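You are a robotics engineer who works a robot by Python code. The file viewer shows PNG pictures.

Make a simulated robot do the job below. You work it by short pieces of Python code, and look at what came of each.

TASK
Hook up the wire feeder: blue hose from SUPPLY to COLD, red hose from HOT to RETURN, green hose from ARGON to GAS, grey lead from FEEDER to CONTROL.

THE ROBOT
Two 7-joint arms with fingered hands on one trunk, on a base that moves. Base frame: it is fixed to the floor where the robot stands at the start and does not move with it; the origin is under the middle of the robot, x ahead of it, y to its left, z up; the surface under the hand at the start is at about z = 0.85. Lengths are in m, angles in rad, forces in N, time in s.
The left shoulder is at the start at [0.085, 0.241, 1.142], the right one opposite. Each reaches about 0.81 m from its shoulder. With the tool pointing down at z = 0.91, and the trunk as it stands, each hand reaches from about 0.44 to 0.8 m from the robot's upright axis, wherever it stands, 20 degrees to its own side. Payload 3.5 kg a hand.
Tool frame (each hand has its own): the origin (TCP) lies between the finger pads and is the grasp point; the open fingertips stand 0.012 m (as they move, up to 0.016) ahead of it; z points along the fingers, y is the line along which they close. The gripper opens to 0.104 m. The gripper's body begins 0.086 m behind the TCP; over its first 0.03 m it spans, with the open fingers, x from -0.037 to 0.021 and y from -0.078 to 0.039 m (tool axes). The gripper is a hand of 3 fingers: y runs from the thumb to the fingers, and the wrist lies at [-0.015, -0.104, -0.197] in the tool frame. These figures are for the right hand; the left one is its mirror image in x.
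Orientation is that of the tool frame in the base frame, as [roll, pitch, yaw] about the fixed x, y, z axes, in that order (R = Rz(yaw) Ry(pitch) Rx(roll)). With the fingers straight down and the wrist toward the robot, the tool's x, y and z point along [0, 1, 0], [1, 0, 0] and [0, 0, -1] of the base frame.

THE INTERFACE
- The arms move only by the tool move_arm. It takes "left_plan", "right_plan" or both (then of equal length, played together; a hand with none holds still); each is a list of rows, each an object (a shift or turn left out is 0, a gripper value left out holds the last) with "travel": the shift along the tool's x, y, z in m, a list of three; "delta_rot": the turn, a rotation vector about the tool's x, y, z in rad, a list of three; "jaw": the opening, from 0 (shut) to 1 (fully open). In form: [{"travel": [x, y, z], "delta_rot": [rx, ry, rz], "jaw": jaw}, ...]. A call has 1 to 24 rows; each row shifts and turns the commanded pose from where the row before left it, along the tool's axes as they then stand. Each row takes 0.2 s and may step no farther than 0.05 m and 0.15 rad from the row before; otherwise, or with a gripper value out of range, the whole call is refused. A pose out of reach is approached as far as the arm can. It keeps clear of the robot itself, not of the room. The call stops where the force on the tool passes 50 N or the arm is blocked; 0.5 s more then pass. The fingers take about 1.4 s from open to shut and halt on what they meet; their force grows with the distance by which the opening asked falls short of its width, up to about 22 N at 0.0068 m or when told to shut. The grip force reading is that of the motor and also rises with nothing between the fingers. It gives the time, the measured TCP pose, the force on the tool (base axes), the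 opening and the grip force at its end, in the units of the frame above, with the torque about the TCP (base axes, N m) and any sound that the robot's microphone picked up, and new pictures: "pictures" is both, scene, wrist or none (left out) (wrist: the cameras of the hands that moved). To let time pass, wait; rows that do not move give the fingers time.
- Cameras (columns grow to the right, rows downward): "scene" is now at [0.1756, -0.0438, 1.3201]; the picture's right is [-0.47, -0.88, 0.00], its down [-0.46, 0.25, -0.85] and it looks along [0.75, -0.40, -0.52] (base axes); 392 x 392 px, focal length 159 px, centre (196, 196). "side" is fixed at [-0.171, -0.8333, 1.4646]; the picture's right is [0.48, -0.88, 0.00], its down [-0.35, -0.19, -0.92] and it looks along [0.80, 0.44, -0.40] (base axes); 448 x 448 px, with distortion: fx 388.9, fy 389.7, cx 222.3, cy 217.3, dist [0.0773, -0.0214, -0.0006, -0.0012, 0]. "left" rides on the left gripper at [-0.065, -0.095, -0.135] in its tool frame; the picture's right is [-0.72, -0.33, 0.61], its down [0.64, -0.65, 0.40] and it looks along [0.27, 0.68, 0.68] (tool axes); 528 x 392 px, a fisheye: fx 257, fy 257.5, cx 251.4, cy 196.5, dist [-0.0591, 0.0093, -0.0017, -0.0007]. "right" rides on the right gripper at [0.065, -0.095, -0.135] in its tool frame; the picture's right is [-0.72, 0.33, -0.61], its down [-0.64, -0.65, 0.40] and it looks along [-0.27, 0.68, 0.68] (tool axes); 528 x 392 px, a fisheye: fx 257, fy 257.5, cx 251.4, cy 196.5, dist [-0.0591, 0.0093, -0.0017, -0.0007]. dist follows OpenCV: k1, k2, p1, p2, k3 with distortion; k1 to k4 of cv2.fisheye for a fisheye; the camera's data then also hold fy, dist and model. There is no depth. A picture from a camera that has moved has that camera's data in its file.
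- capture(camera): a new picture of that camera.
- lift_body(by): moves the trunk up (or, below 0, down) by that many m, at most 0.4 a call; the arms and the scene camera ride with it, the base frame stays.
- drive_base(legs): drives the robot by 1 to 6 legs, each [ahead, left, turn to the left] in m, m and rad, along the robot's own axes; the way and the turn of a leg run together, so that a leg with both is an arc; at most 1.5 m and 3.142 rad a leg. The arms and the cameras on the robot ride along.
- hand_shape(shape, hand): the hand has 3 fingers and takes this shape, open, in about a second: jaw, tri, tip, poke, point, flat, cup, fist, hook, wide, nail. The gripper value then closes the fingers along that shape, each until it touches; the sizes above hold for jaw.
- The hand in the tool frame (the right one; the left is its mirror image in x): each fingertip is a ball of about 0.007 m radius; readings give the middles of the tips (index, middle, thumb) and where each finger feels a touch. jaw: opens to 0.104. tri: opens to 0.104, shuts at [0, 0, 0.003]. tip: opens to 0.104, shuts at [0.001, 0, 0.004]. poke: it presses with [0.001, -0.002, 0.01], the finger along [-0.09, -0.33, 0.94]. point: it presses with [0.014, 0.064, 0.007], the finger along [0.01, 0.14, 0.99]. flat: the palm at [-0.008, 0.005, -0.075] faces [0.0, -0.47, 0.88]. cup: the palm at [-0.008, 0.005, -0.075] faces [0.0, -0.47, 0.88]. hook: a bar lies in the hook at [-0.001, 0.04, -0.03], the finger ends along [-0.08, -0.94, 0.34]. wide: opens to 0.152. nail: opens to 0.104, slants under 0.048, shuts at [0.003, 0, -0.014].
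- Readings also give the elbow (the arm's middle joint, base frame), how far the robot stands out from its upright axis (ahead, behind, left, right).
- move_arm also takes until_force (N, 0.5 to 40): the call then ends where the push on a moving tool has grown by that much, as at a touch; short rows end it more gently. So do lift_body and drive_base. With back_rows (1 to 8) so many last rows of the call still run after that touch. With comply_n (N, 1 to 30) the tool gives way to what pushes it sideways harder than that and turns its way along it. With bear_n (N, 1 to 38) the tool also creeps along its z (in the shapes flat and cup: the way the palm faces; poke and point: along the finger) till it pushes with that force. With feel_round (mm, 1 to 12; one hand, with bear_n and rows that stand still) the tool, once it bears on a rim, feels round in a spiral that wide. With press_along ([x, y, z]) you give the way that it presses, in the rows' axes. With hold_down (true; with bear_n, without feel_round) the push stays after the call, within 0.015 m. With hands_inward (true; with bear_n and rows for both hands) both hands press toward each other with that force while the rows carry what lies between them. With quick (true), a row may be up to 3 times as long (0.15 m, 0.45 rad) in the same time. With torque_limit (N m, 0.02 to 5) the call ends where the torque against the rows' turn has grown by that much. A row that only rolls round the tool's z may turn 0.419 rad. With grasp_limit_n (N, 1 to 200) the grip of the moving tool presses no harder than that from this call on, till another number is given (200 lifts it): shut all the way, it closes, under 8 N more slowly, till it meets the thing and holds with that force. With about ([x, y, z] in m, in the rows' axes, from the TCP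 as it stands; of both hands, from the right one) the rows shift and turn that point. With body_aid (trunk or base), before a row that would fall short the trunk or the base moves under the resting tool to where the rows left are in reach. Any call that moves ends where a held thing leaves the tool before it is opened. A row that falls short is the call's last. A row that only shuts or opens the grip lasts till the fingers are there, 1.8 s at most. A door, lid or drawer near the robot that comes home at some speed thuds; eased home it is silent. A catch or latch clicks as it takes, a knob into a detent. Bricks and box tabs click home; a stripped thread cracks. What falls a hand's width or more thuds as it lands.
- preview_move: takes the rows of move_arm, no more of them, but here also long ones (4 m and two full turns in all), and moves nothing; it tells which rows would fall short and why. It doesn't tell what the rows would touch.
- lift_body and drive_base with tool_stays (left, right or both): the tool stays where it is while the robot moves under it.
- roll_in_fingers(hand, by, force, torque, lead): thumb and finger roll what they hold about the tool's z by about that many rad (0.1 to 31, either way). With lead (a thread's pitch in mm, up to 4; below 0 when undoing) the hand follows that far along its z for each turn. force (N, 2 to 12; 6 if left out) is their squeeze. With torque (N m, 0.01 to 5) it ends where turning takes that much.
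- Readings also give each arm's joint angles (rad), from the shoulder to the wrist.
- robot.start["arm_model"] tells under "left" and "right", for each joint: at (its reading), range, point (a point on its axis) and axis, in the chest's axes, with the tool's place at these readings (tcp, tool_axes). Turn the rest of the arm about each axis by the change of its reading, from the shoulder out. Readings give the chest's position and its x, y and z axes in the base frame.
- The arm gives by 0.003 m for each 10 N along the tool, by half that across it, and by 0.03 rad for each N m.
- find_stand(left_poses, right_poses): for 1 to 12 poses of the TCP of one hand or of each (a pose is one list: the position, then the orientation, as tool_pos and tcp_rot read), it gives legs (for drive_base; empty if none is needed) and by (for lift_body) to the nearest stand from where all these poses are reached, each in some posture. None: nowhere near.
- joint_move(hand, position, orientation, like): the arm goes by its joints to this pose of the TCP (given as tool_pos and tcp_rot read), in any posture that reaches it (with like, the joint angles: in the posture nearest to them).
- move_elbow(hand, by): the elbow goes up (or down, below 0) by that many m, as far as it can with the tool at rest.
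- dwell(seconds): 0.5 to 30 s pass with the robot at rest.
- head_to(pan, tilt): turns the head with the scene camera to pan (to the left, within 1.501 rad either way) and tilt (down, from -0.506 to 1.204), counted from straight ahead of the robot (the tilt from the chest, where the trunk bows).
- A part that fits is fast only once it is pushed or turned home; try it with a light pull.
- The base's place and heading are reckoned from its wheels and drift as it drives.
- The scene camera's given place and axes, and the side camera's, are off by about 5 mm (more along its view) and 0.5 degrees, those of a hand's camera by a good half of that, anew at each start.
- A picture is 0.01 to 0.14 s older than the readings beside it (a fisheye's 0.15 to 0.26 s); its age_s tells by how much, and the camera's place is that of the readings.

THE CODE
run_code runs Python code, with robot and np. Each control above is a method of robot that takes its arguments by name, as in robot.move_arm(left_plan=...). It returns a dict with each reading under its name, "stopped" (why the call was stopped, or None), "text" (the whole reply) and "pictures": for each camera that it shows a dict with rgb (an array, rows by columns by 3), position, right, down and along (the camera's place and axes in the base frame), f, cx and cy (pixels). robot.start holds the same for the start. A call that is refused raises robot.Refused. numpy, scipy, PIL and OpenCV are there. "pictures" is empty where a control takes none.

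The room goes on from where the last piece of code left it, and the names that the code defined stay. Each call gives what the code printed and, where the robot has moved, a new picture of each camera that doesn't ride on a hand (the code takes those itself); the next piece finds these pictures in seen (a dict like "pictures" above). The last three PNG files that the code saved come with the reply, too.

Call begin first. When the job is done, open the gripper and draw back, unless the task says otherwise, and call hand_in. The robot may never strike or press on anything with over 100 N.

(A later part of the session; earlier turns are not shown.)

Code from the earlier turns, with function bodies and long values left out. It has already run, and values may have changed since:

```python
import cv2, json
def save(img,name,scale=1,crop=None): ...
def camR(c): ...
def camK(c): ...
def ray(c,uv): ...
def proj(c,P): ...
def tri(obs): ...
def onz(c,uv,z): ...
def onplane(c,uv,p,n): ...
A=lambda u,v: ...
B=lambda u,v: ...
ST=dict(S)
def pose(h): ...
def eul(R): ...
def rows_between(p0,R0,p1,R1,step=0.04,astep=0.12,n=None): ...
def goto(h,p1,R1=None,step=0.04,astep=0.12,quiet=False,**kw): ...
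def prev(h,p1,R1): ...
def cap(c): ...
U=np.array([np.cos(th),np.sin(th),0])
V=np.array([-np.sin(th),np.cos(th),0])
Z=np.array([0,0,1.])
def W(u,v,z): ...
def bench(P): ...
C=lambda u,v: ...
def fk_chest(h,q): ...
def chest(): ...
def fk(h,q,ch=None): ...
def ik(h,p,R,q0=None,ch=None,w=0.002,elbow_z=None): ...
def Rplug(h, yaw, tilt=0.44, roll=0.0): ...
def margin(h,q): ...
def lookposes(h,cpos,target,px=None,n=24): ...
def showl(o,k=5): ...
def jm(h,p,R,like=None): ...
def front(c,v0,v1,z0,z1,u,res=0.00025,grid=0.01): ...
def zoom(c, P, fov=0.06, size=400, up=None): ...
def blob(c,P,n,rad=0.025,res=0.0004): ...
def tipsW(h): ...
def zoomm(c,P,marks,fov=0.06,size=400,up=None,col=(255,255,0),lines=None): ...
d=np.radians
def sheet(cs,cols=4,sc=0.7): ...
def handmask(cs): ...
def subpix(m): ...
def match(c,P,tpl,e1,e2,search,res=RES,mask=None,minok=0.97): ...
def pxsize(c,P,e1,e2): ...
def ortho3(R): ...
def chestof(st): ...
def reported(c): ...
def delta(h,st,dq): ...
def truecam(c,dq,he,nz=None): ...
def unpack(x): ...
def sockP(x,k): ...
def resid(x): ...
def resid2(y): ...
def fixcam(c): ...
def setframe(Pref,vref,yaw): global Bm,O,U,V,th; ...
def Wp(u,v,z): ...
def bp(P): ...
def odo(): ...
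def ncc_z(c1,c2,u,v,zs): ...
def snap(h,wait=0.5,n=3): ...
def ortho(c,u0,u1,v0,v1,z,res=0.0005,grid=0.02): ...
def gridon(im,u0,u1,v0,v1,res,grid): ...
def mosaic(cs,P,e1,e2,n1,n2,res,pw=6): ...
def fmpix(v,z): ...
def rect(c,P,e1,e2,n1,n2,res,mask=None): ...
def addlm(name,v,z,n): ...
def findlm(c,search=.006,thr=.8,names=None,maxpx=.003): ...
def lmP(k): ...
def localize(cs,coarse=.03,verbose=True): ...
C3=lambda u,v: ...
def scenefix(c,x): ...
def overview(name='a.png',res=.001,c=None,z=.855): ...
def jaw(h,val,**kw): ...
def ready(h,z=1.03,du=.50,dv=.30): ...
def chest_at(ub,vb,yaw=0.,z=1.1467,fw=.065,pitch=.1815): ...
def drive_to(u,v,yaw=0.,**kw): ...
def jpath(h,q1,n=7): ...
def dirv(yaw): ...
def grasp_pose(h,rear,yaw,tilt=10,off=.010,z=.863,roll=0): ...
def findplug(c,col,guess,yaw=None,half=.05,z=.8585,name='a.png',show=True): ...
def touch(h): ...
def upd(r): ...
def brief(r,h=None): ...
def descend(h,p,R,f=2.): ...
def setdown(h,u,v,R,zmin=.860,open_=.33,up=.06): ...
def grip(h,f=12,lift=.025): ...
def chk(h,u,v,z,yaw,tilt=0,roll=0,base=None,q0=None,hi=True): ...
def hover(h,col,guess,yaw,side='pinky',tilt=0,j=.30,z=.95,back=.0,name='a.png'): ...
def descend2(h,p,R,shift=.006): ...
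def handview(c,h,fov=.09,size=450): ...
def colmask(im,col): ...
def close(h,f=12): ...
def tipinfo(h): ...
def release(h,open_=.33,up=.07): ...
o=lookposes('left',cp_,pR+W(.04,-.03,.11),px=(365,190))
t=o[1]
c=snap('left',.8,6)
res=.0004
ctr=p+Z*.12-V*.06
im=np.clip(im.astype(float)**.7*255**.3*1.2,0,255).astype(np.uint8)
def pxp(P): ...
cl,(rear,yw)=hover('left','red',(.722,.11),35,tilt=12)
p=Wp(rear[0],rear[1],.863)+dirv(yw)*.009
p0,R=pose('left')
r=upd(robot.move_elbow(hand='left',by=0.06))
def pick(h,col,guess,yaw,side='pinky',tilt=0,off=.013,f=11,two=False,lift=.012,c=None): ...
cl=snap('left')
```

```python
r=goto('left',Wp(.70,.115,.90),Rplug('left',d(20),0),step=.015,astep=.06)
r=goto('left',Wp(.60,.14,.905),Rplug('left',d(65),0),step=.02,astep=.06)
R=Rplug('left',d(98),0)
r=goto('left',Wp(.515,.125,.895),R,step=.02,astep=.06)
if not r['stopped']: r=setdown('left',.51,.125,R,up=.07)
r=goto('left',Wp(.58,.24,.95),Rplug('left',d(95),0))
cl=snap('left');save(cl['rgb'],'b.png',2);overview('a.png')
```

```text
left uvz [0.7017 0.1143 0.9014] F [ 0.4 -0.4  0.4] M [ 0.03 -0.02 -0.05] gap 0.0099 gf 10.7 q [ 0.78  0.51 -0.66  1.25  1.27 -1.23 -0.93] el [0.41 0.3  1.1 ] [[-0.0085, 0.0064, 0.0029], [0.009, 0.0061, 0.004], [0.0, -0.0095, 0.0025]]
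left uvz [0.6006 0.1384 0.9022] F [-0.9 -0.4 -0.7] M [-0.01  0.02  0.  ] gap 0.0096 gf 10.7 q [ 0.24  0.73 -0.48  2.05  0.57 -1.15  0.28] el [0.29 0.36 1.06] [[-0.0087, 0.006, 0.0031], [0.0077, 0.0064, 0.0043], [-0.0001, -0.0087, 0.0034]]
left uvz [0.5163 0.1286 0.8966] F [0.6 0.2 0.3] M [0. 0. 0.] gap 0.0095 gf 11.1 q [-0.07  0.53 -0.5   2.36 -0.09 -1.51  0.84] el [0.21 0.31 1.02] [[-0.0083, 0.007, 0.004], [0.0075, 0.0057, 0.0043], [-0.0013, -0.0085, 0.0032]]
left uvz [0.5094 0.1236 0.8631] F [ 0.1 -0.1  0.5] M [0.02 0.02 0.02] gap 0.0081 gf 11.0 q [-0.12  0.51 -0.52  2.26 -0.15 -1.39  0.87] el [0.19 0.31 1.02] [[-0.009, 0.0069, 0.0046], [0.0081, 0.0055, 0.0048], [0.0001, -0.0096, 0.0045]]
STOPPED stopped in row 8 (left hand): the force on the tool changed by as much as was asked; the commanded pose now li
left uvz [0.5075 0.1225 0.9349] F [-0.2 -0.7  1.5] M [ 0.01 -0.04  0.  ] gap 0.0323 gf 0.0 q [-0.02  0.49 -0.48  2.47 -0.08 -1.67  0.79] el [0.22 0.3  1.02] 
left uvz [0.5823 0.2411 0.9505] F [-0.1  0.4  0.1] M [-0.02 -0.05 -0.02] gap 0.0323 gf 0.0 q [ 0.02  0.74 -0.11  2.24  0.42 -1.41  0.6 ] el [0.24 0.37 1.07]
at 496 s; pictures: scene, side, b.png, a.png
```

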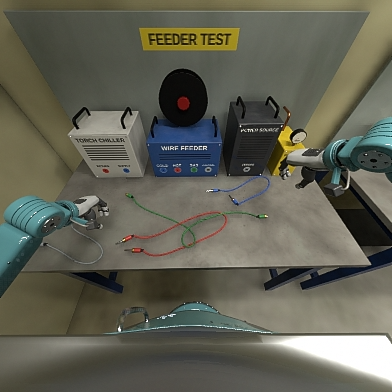

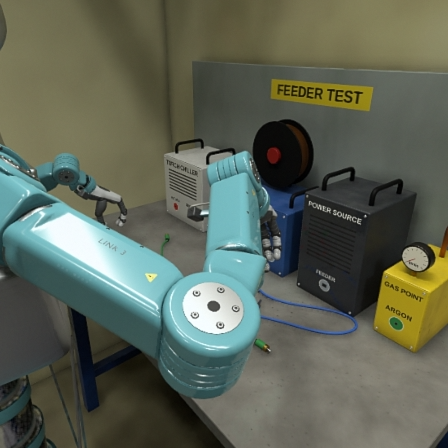

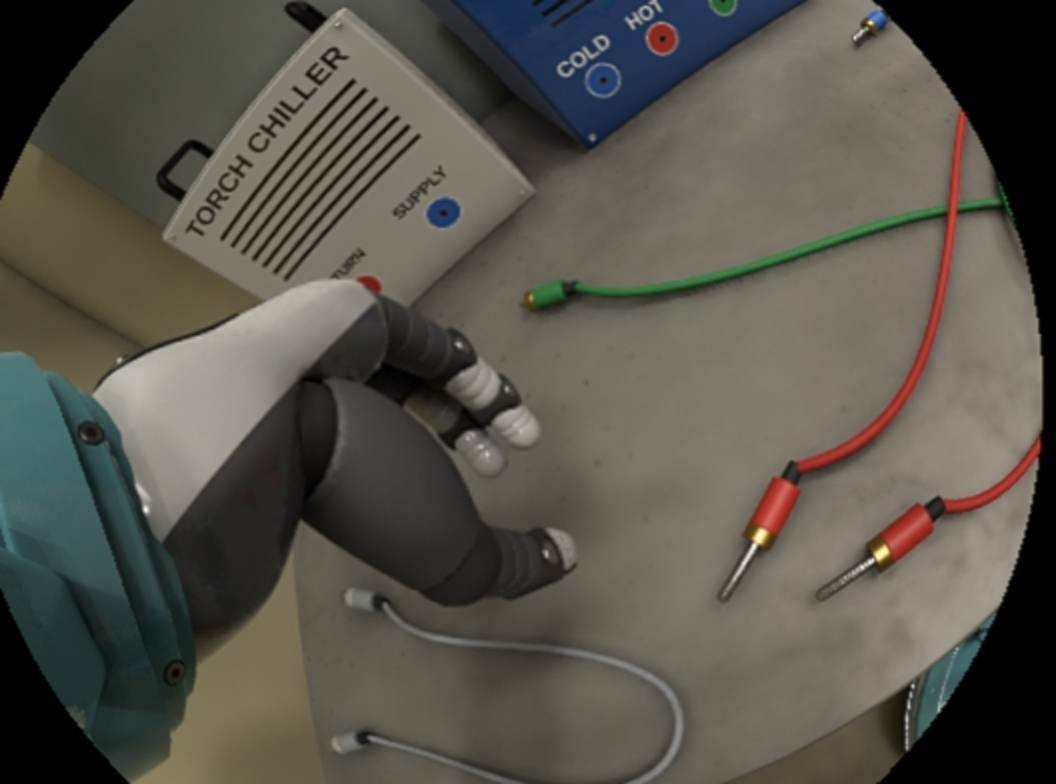

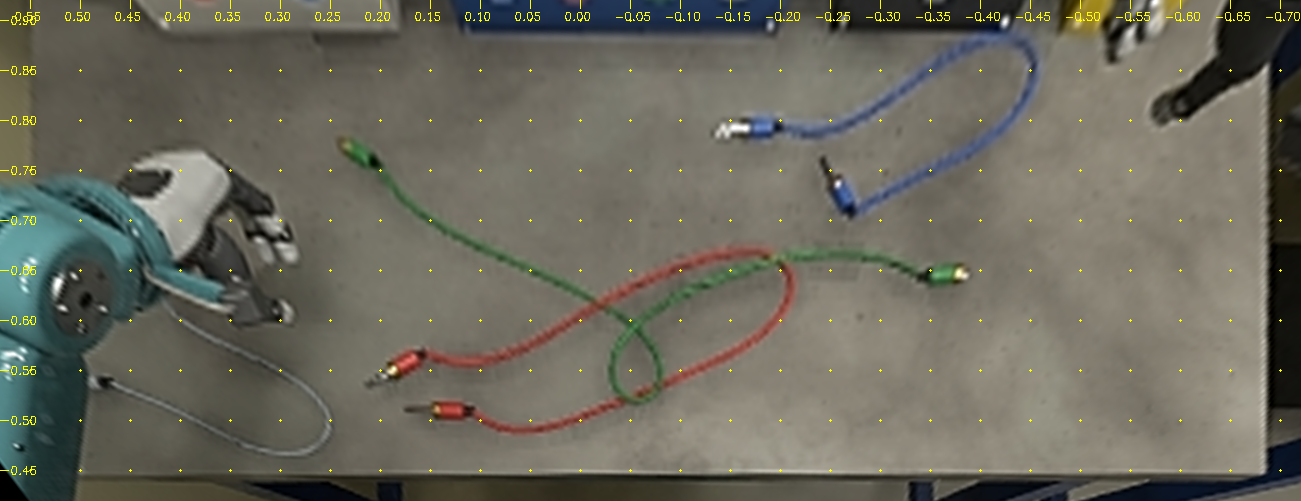

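```python
ok=pick('left','red',(.556,.175),118)
if ok:
    r=goto('left',Wp(.58,.17,.90),Rplug('left',d(105),0),step=.015,astep=.06)
    if not r['stopped']: r=goto('left',Wp(.70,.15,.905),Rplug('left',d(85),0),step=.02,astep=.06)
    R=Rplug('left',d(75),0)
    if not r['stopped']: r=goto('left',Wp(.775,.11,.895),R,step=.02,astep=.06)
    cl=snap('left');save(cl['rgb'],'b.png',2);overview('c.png')
```

```text
left uvz [0.5479 0.1923 0.9498] F [ 0.1 -0.6 -0.3] M [ 0.01  0.03 -0.01] gap 0.0323 gf 0.0 q [ 0.07  0.5  -0.32  2.38 -0.04 -1.8   0.94] el [0.25 0.3  1.02] 
red rear [0.561  0.1628] yaw 119.2 score 1.33
left uvz [0.5567 0.1739 0.8627] F [-1.2  0.2 -0.2] M [ 0.02 -0.    0.  ] gap 0.0328 gf 0.1 q [ 0.    0.44 -0.43  2.12 -0.19 -1.54  1.06] el [0.23 0.28 1.01] [[-0.0135, 0.0254, 0.012], None, None]
STOPPED stopped in row 9 (left hand): the force on the tool changed by as much as was asked; the commanded pose now li
left uvz [0.5567 0.1741 0.8627] F [-0.8 -0.4  0.3] M [-0.01 -0.02  0.02] gap 0.0105 gf 10.8 q [ 0.    0.44 -0.43  2.12 -0.19 -1.54  1.06] el [0.23 0.28 1.01] [[-0.009, 0.0065, 0.005], [0.0083, 0.0071, 0.0033], [0.0007, -0.0089, 0.0026]]
left uvz [0.5561 0.173  0.8733] F [ 0.4  0.1 -0.8] M [0.03 0.   0.  ] gap 0.0105 gf 11.4 q [ 0.01  0.44 -0.42  2.16 -0.18 -1.57  1.04] el [0.23 0.29 1.01] [[-0.009, 0.0056, 0.0043], [0.0083, 0.0072, 0.0026], [0.0, -0.0088, 0.0032]]
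  tips [[-0.0091, 0.0111, 0.004], [0.0087, 0.0123, 0.0039], [0.0, -0.0135, 0.0027]]
left uvz [0.5793 0.1712 0.9007] F [ 0.4 -0.  -0.4] M [ 0.02 -0.01  0.01] gap 0.0106 gf 10.6 q [ 0.09  0.53 -0.4   2.18  0.03 -1.51  0.85] el [0.25 0.31 1.02] [[-0.0086, 0.0075, 0.0044], [0.0086, 0.0074, 0.0031], [-0.0002, -0.0087, 0.0034]]
left uvz [0.6999 0.1487 0.904 ] F [-0.6  0.3 -1. ] M [-0.01  0.01  0.04] gap 0.0106 gf 11.2 q [ 0.48  0.49 -0.48  1.72  0.36 -1.25  0.44] el [0.35 0.3  1.05] [[-0.0096, 0.006, 0.0041], [0.0092, 0.0069, 0.0034], [-0.0006, -0.009, 0.0022]]
left uvz [0.7749 0.1084 0.8972] F [-0.5  0.8 -0.6] M [-0.03  0.03  0.01] gap 0.0106 gf 11.0 q [ 0.73  0.33 -0.56  1.28  0.48 -1.09  0.18] el [0.42 0.25 1.07] [[-0.0089, 0.007, 0.0035], [0.0088, 0.0067, 0.0025], [-0.0006, -0.0091, 0.003]]
at 511 s; pictures: scene, side, a.png, b.png, c.png
```

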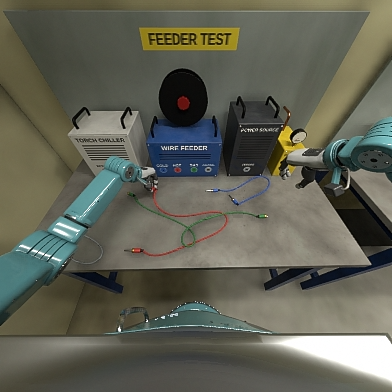

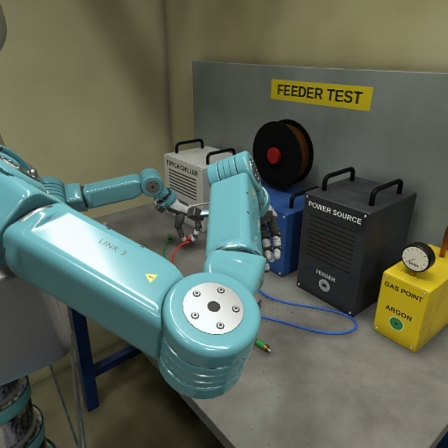

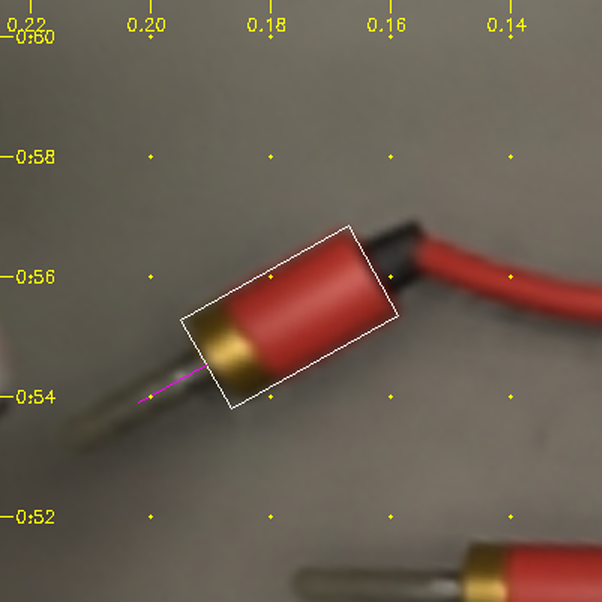

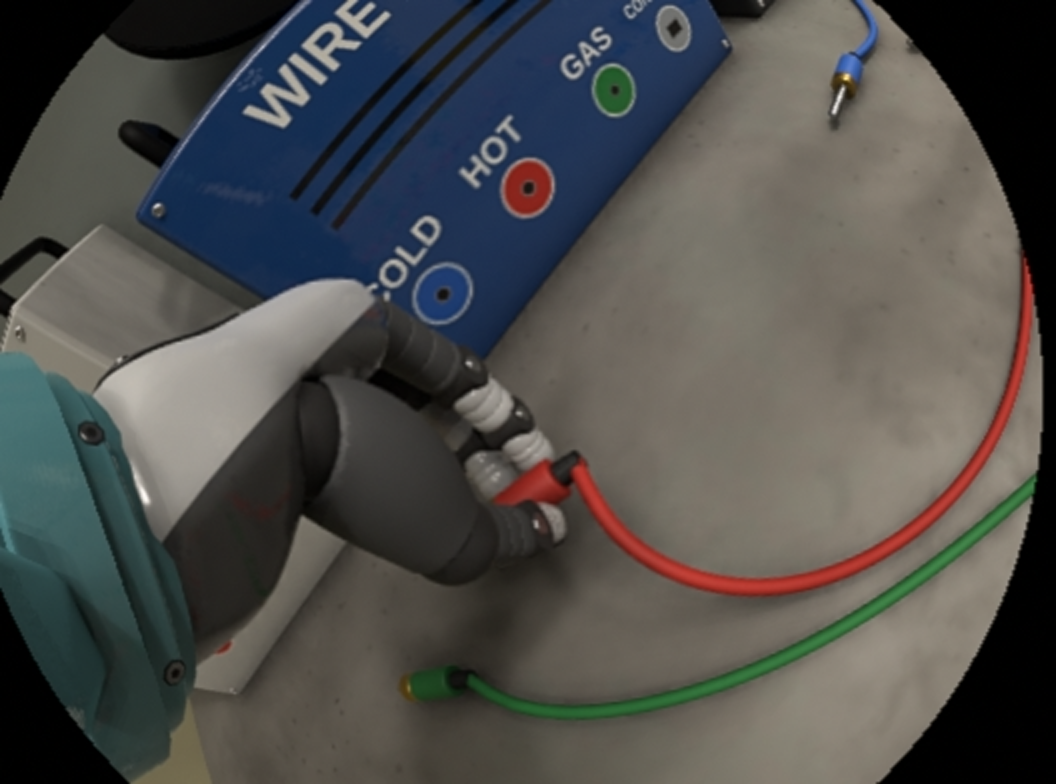

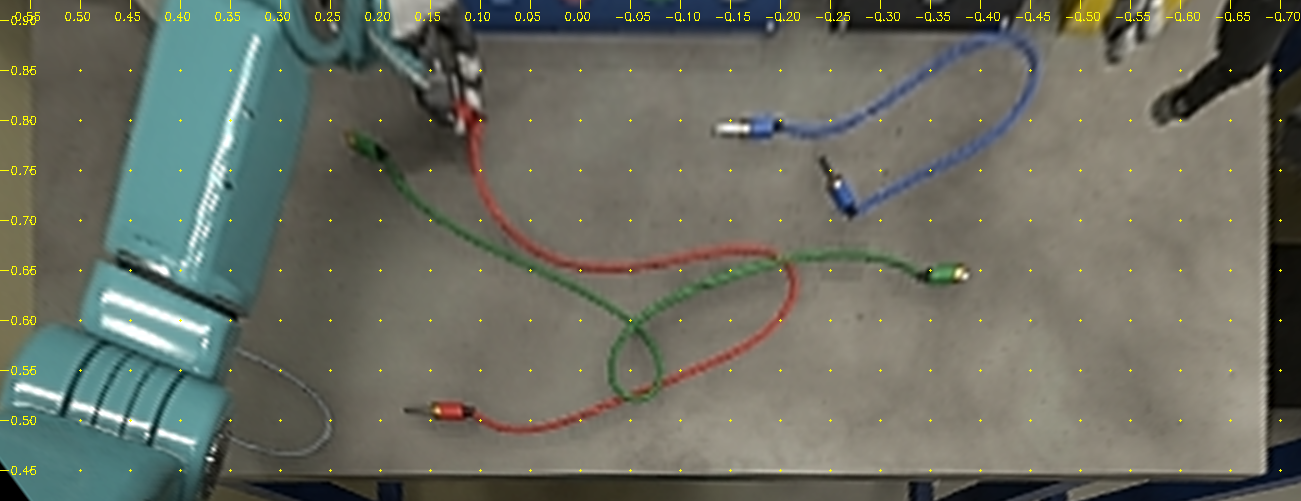

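```python
R=Rplug('left',d(45),0)
r=goto('left',Wp(.78,.085,.89),R,step=.02,astep=.06)
r=setdown('left',.78,.085,R,up=.09)
r=goto('left',Wp(.72,.25,1.0),Rplug('left',d(55),0))
upd(robot.hand_shape(shape='tri',hand='right'));jaw('right',.3)
ok=pick('right','green',(.646,-.362),-90)
if ok:
    R=Rplug('right',d(-90),0)
    r=goto('right',Wp(.55,-.48,.885),R,step=.015,astep=.06)
    cr=snap('right');save(cr['rgb'],'b.png',2);overview('c.png')
```

```text
left uvz [0.7797 0.0855 0.8882] F [-0.3  0.5 -0.7] M [-0.06 -0.01  0.  ] gap 0.0106 gf 11.1 q [ 0.87  0.3  -0.61  0.98  0.95 -1.03 -0.57] el [0.45 0.24 1.1 ] [[-0.0091, 0.0065, 0.0043], [0.0085, 0.0068, 0.0027], [0.0002, -0.0092, 0.0032]]
left uvz [0.7812 0.0869 0.8626] F [ 0.3 -0.3 -0.9] M [ 0.01 -0.01  0.01] gap 0.0106 gf 11.0 q [ 0.86  0.27 -0.61  0.88  0.96 -0.96 -0.63] el [0.44 0.23 1.1 ] [[-0.0089, 0.0073, 0.0054], [0.0093, 0.0067, 0.0034], [0.0003, -0.0094, 0.0029]]
left uvz [0.779  0.0882 0.9529] F [0.1 0.5 0.3] M [0.01 0.01 0.04] gap 0.0313 gf 0.0 q [ 0.92  0.37 -0.61  1.15  0.96 -1.17 -0.44] el [0.45 0.26 1.12] 
left uvz [0.7213 0.2496 1.0016] F [-0.4 -0.6  0.7] M [ 0.01 -0.04  0.04] gap 0.0314 gf 0.1 q [ 0.72  0.77 -0.39  1.51  1.12 -1.28 -0.35] el [0.38 0.37 1.13] 
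right uvz [ 0.6454 -0.3794  0.9485] F [-0.4  0.6  0.5] M [-0.01 -0.01 -0.03] gap 0.0305 gf 0.0 q [ 0.55  1.   -0.71  1.98  0.61 -1.15  0.78] el [ 0.31 -0.56  1.14] 
green rear [ 0.6422 -0.3475] yaw -88.8 score 1.31
right uvz [ 0.6438 -0.3587  0.8633] F [-0.2 -0.1  0.4] M [ 0.04 -0.    0.02] gap 0.0303 gf 0.1 q [ 0.45  0.86 -0.78  1.8   0.43 -0.99  0.79] el [ 0.31 -0.53  1.1 ] [[0.0131, 0.0222, 0.0122], None, None]
STOPPED stopped in row 9 (right hand): the force on the tool changed by as much as was asked; the commanded pose now l
right uvz [ 0.6426 -0.3597  0.8626] F [-0.1 -0.1  0.6] M [-0.02  0.01  0.01] gap 0.0106 gf 11.1 q [ 0.45  0.86 -0.78  1.81  0.43 -0.99  0.79] el [ 0.31 -0.53  1.1 ] [[0.0092, 0.0055, 0.0044], [-0.0084, 0.007, 0.0037], [0.0003, -0.0103, 0.0035]]
right uvz [ 0.6423 -0.3601  0.8739] F [ 0.2  0.4 -0.4] M [-0.02  0.01 -0.02] gap 0.0105 gf 11.3 q [ 0.46  0.88 -0.77  1.84  0.44 -1.03  0.79] el [ 0.31 -0.53  1.1 ] [[0.0094, 0.0051, 0.0039], [-0.0085, 0.007, 0.0038], [0.0002, -0.0102, 0.0043]]
  tips [[0.0095, 0.0104, 0.0042], [-0.009, 0.0121, 0.0036], [0.0002, -0.0151, 0.0029]]
right uvz [ 0.5512 -0.4783  0.8851] F [0.1 0.1 0.2] M [ 0.01 -0.01  0.02] gap 0.0107 gf 10.8 q [ 0.06  1.4  -0.63  2.    0.49 -0.62  1.01] el [ 0.23 -0.61  1.22] [[0.0093, 0.0059, 0.003], [-0.0093, 0.0072, 0.0043], [0.0006, -0.0087, 0.0032]]
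at 536 s; pictures: scene, side, a.png, b.png, c.png
```

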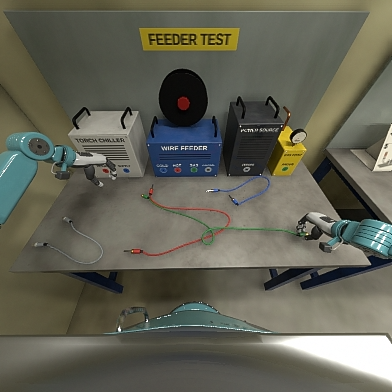

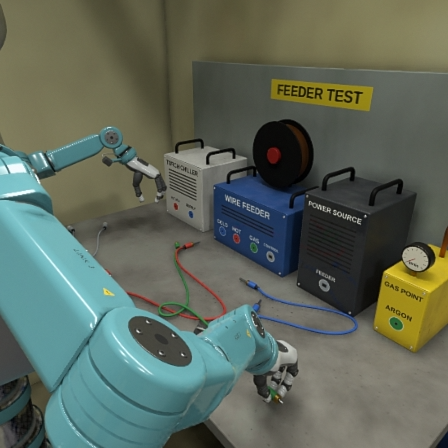

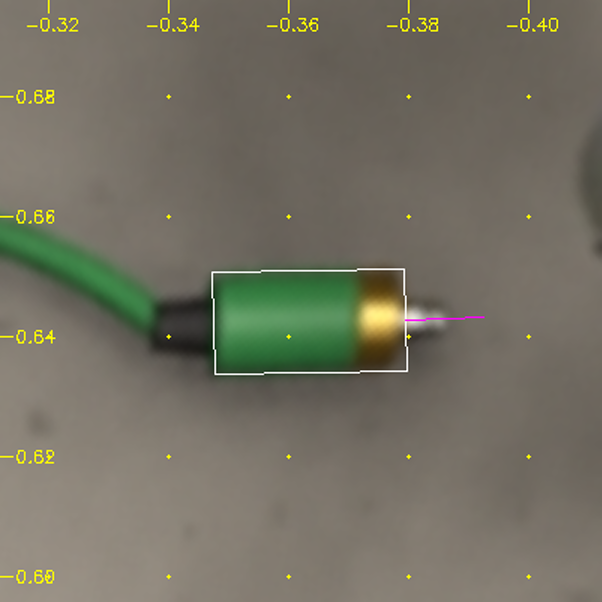

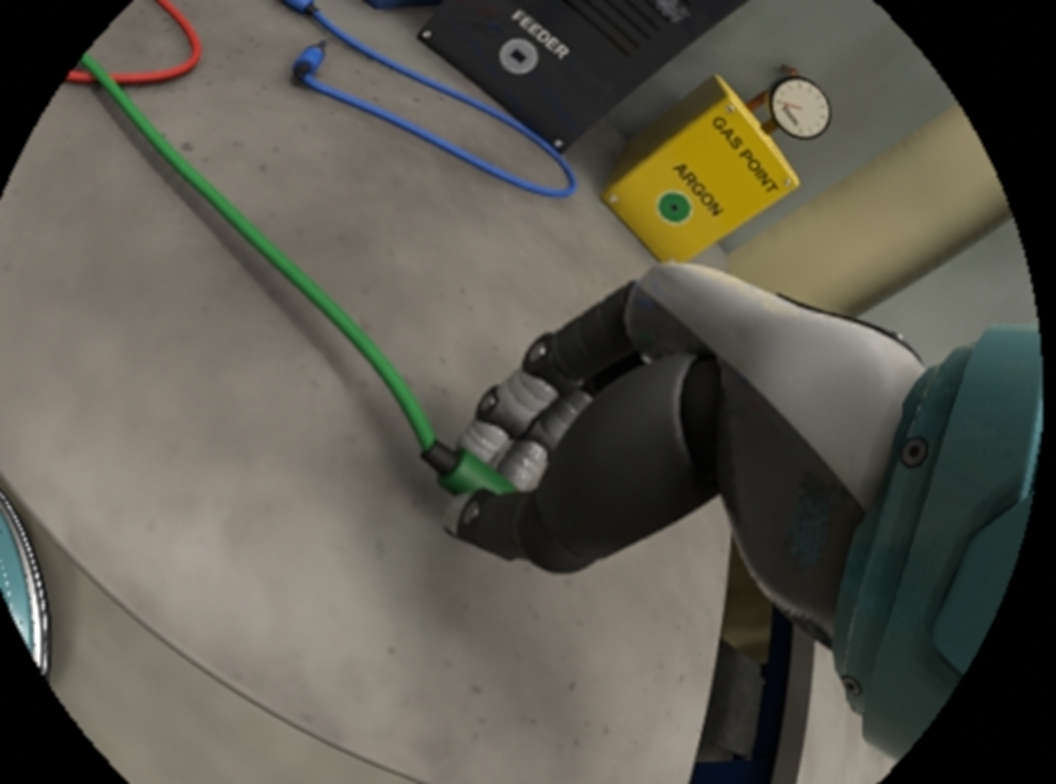

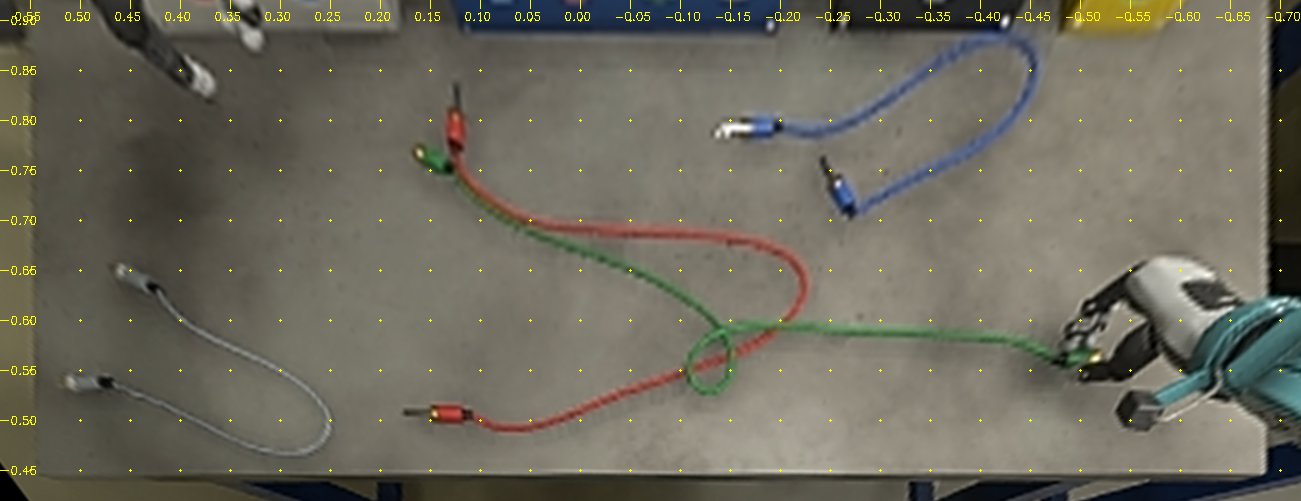

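```python
r=setdown('right',.535,-.455,R,up=.08)
r=ready('right',z=1.08,du=.46,dv=.34)
cl,(rear,yw)=hover('left','green',(.757,.148),60)
save(cl['rgb'],'b.png',2);overview('c.png')
```

```text
right uvz [ 0.5347 -0.4557  0.8629] F [0.3 0.3 0.4] M [-0.02 -0.02 -0.01] gap 0.011 gf 10.8 q [ 0.01  1.33 -0.64  2.03  0.35 -0.68  1.09] el [ 0.23 -0.6   1.2 ] [[0.0091, 0.0064, 0.0039], [-0.0091, 0.0072, 0.004], [0.0006, -0.0098, 0.0028]]
STOPPED stopped in row 6 (right hand): the force on the tool changed by as much as was asked; the commanded pose now l
right uvz [ 0.5359 -0.4546  0.9415] F [-0.3 -0.1  0.4] M [-0.01  0.02  0.06] gap 0.0347 gf 0.1 q [ 0.04  1.56 -0.56  2.22  0.52 -0.71  1.15] el [ 0.23 -0.61  1.28] 
right uvz [ 0.6286 -0.4117  1.0816] F [0.2 0.4 0.1] M [0.01 0.   0.  ] gap 0.0347 gf 0.1 q [ 0.66  1.19 -0.48  2.14  1.03 -1.26  0.12] el [ 0.3  -0.59  1.2 ] 
left uvz [0.7669 0.1653 0.9496] F [-0.3 -0.3 -0.7] M [ 0.03 -0.02  0.04] gap 0.0314 gf 0.0 q [ 0.79  0.52 -0.53  1.34  0.86 -1.16 -0.2 ] el [0.42 0.3  1.1 ] 
green rear [0.7494 0.1332] yaw 64.6 score 1.30
at 546 s; pictures: scene, side, a.png, b.png, c.png
```

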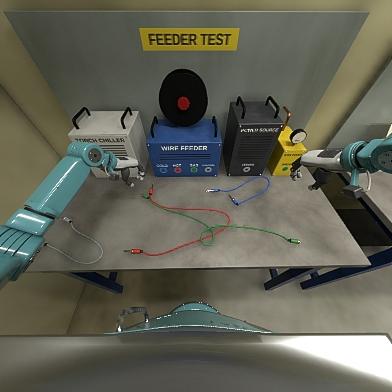

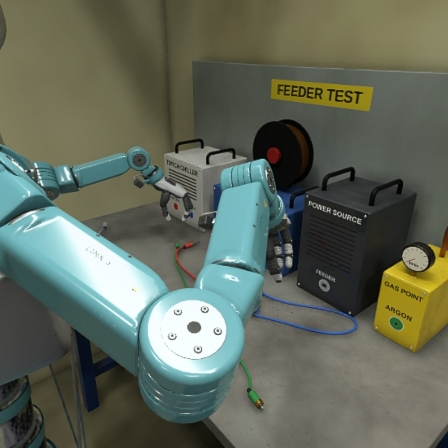

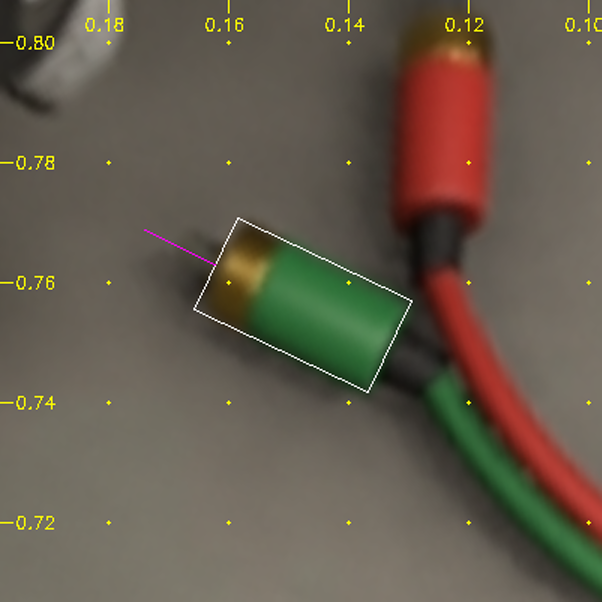

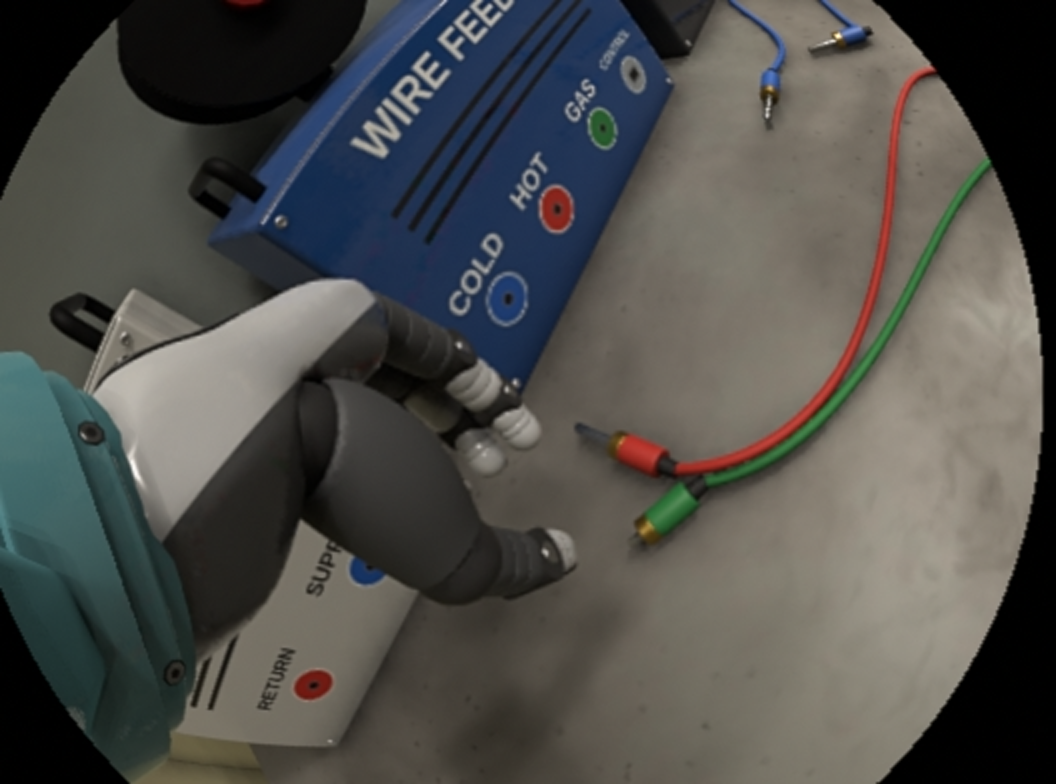

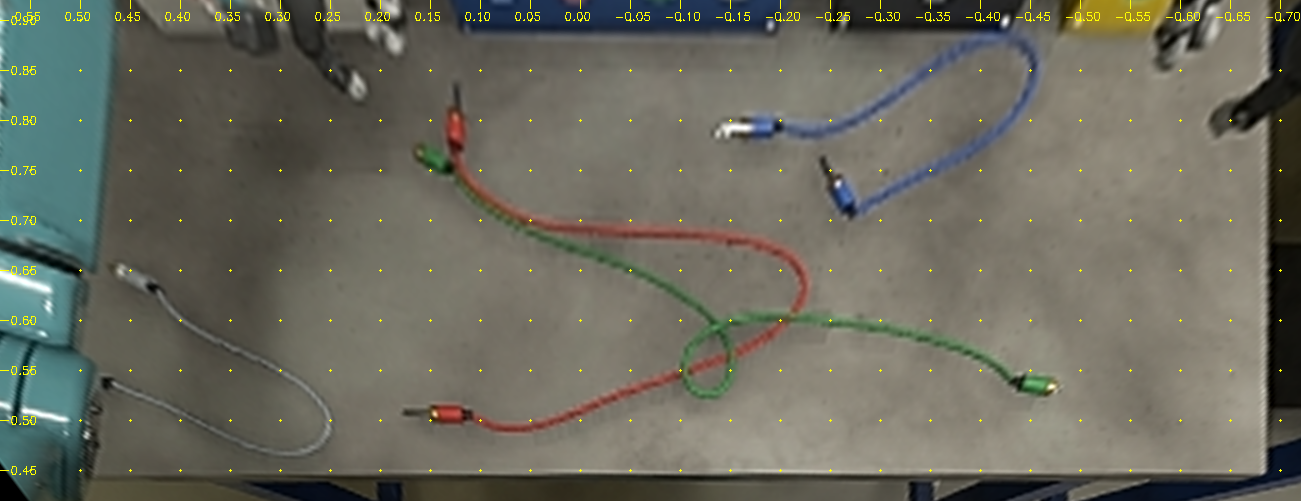

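```python
r=goto('left',Wp(.68,.18,1.08),Rplug('left',d(30),0))
r=ready('right',z=1.14,du=.44,dv=.34)
r=upd(robot.lift_body(by=-0.08));brief(r)
r=drive_to(.25,-.09)
cl=snap('left');cr=snap('right',0);localize([cl,cr])
chk('left',.787,.124,.864,0,q0=ST['left_joint angles']);chk('left',.80,.0,.864,20,q0=ST['left_joint angles'])
ok=pick('left','red',(.787,.124),0,off=.016)
if ok:
    R=Rplug('left',d(15),0)
    r=goto('left',Wp(.80,.0,.885),R,step=.015,astep=.06)
    overview('c.png')
```

```text
left uvz [0.6801 0.1778 1.0782] F [-0.5 -0.1  0. ] M [0.01 0.02 0.04] gap 0.0314 gf 0.0 q [ 0.88  0.74 -0.43  1.65  1.34 -1.54 -0.51] el [0.41 0.36 1.15] 
right uvz [ 0.6101 -0.4111  1.1423] F [-0.7  0.1  0.7] M [-0.02  0.   -0.02] gap 0.0347 gf 0.1 q [ 0.79  1.23 -0.41  2.2   1.18 -1.41  0.13] el [ 0.3  -0.59  1.22] 
left uvz [0.6804 0.1794 1.0009] F [-1.   0.1  0.7] M [ 0.02 -0.   -0.01] gap 0.0314 gf 0.1 q [ 0.89  0.79 -0.41  1.74  1.37 -1.54 -0.46] el [0.41 0.37 1.07] 
right uvz [ 0.6089 -0.4123  1.0601] F [-1.  -0.7 -0.3] M [0.   0.02 0.  ] gap 0.0347 gf 0.2 q [ 0.74  1.3  -0.33  2.27  1.21 -1.37  0.17] el [ 0.3  -0.61  1.15] 
left uvz [0.7594 0.162  0.9994] F [1.2 0.3 0. ] M [-0.04  0.02  0.03] gap 0.0314 gf 0.1 q [ 0.89  0.79 -0.42  1.74  1.37 -1.53 -0.46] el [0.49 0.36 1.07] 
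right uvz [ 0.6896 -0.4276  1.0587] F [-0.6  0.1 -0.4] M [ 0.05  0.01 -0.01] gap 0.0347 gf 0.1 q [ 0.74  1.3  -0.33  2.27  1.21 -1.37  0.17] el [ 0.39 -0.62  1.15] 
base [ 0.2518 -0.0891 -0.0124]
loc n 10 shift [0.0004 0.0002] dyaw -0.0019 med px 0.05 sd [0.0003 0.0003 0.0018]
loc n 17 shift [ 0.     -0.0001] dyaw 0.0001 med px 0.10 sd [0.0002 0.0002 0.0011]
left (0.787, 0.124, 0.864, 0) base None q [ 0.93  0.52 -0.59  1.18  1.39 -1.53 -1.26] err 0.000 0.000 marg 0.48 el [0.53 0.28 1.04]
left (0.8, 0.0, 0.864, 20) base None q [ 0.91  0.36 -0.71  1.36  1.12 -1.28 -0.66] err 0.000 0.000 marg 0.73 el [0.54 0.24 1.02]
left uvz [0.8057 0.1234 0.9514] F [-0.4 -0.1  0.4] M [-0.   -0.04  0.  ] gap 0.0314 gf 0.0 q [ 1.11  0.52 -0.6   1.16  1.44 -1.66 -1.17] el [0.56 0.28 1.08] 
red rear [0.769  0.1234] yaw -1.1 score 1.32
left uvz [0.7842 0.1236 0.8612] F [-0.7 -0.4 -1.3] M [-0.01  0.01 -0.04] gap 0.0338 gf 0.0 q [ 0.93  0.52 -0.61  1.18  1.4  -1.53 -1.28] el [0.53 0.29 1.04] 
STOPPED stopped in row 7 (left hand): the force on the tool changed by as much as was asked; the commanded pose now li
left uvz [0.7847 0.1236 0.8611] F [-0.2  0.3 -0.2] M [-0.01  0.03 -0.01] gap 0.011 gf 11.1 q [ 0.93  0.52 -0.61  1.18  1.4  -1.53 -1.28] el [0.53 0.29 1.04] [[-0.0095, 0.0072, 0.0034], [0.0093, 0.0068, 0.0042], [-0.0002, -0.0078, 0.0031]]
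left uvz [0.7825 0.1248 0.8734] F [ 0.1 -0.3 -0.4] M [-0.02  0.01 -0.01] gap 0.011 gf 10.5 q [ 0.94  0.54 -0.6   1.21  1.41 -1.55 -1.25] el [0.53 0.29 1.04] [[-0.0089, 0.0064, 0.0049], [0.0082, 0.0069, 0.0039], [-0.0001, -0.0079, 0.0031]]
  tips [[-0.0092, 0.0121, 0.004], [0.009, 0.0118, 0.0044], [-0.0004, -0.0136, 0.0035]]
left uvz [ 0.8003 -0.0004  0.8891] F [-0.9  0.8 -1.3] M [0.02 0.02 0.  ] gap 0.011 gf 10.8 q [ 0.95  0.34 -0.68  1.34  1.16 -1.38 -0.74] el [0.54 0.23 1.03] [[-0.0084, 0.0072, 0.0037], [0.0093, 0.0079, 0.0039], [0.0001, -0.008, 0.0028]]
at 564 s; pictures: scene, side, a.png, c.png
```

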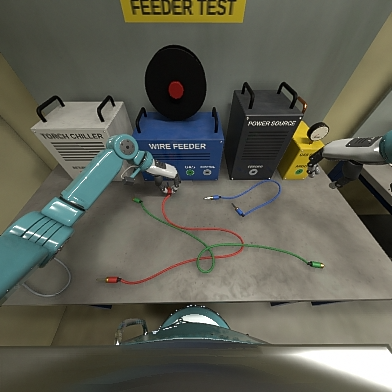

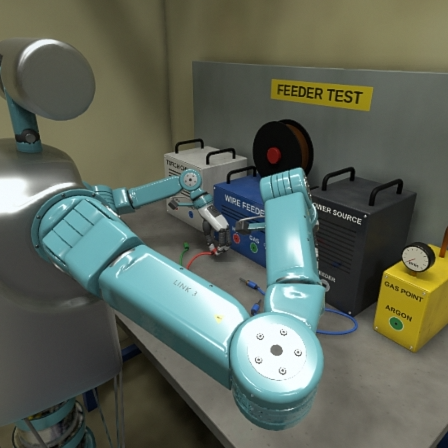

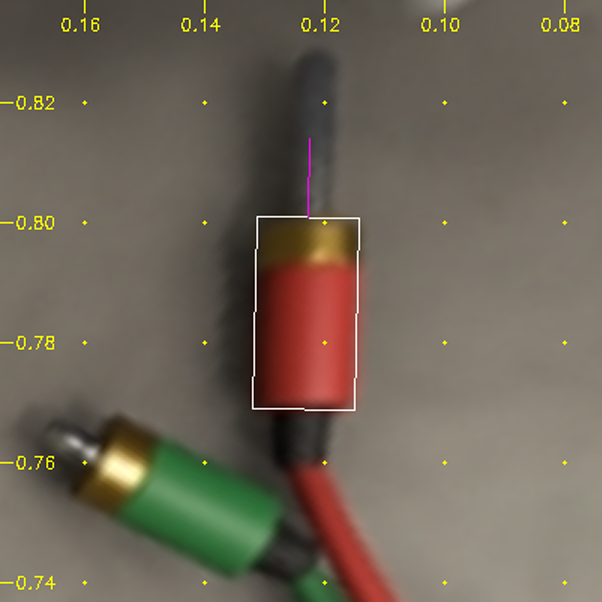

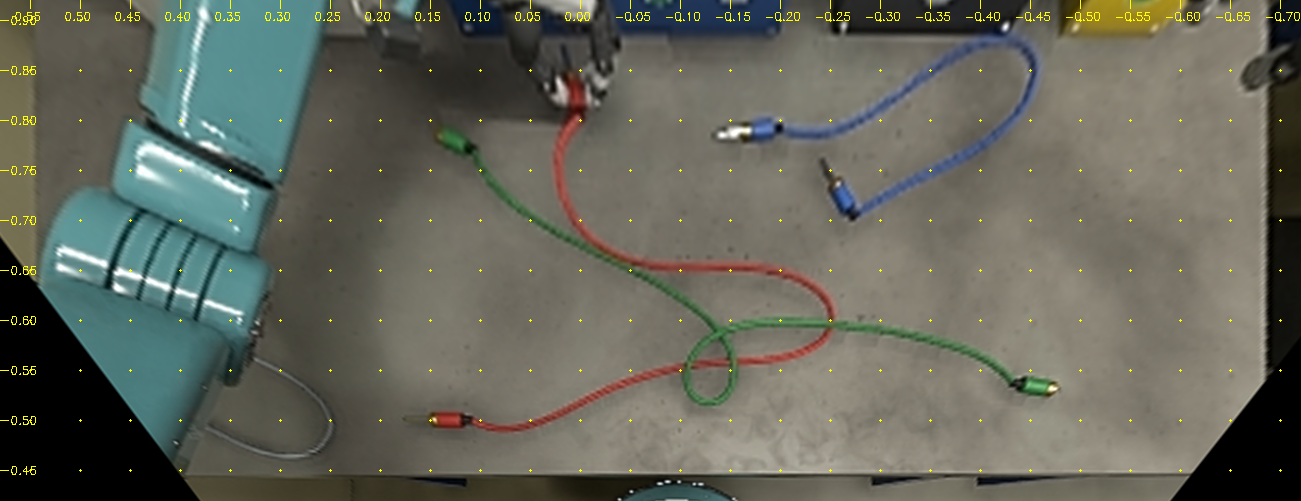

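```python
R=Rplug('left',d(0),0)
r=goto('left',Wp(.80,-.035,.88),R,step=.015,astep=.06)
r=setdown('left',.80,-.035,R,up=.07)
r=goto('left',Wp(.76,.14,.96),Rplug('left',d(60),0))
overview('c.png')
cl,(rear,yw)=hover('left','green',(.778,.125),60)
save(cl['rgb'],'b.png',2)
```

```text
left uvz [ 0.8003 -0.0348  0.8761] F [-0.1 -1.1 -0.3] M [-0.   -0.02 -0.01] gap 0.011 gf 11.1 q [ 1.03  0.22 -0.72  1.11  1.24 -1.42 -1.03] el [0.57 0.19 1.04] [[-0.009, 0.0078, 0.0036], [0.009, 0.0074, 0.0038], [-0.0003, -0.0077, 0.0029]]
left uvz [ 0.7976 -0.0352  0.8639] F [0.9 0.6 0.2] M [0.02 0.02 0.  ] gap 0.0097 gf 11.0 q [ 1.02  0.21 -0.73  1.08  1.24 -1.4  -1.07] el [0.56 0.19 1.04] [[-0.0081, 0.007, 0.0048], [0.0091, 0.0073, 0.0045], [-0.0011, -0.009, 0.0044]]
STOPPED stopped in row 7 (left hand): the force on the tool changed by as much as was asked; the commanded pose now li
left uvz [ 0.7995 -0.0347  0.9332] F [ 0.7 -0.1  0.1] M [ 0.02  0.01 -0.03] gap 0.0317 gf 0.0 q [ 1.1   0.23 -0.7   1.2   1.26 -1.52 -0.93] el [0.58 0.2  1.06] 
left uvz [0.76   0.1402 0.9608] F [ 0.7 -0.2 -0.2] M [ 0.    0.   -0.02] gap 0.0317 gf 0.0 q [ 0.71  0.72 -0.4   1.97  0.91 -1.48  0.12] el [0.47 0.34 1.03] 
left uvz [0.785  0.1413 0.9495] F [-0.2 -0.1  0.7] M [-0.    0.01  0.04] gap 0.0317 gf 0.1 q [ 0.75  0.68 -0.43  1.84  0.9  -1.44  0.06] el [0.48 0.33 1.03] 
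green rear [0.7696 0.1131] yaw 66.7 score 1.31
at 575 s; pictures: scene, side, c.png, a.png, b.png
```

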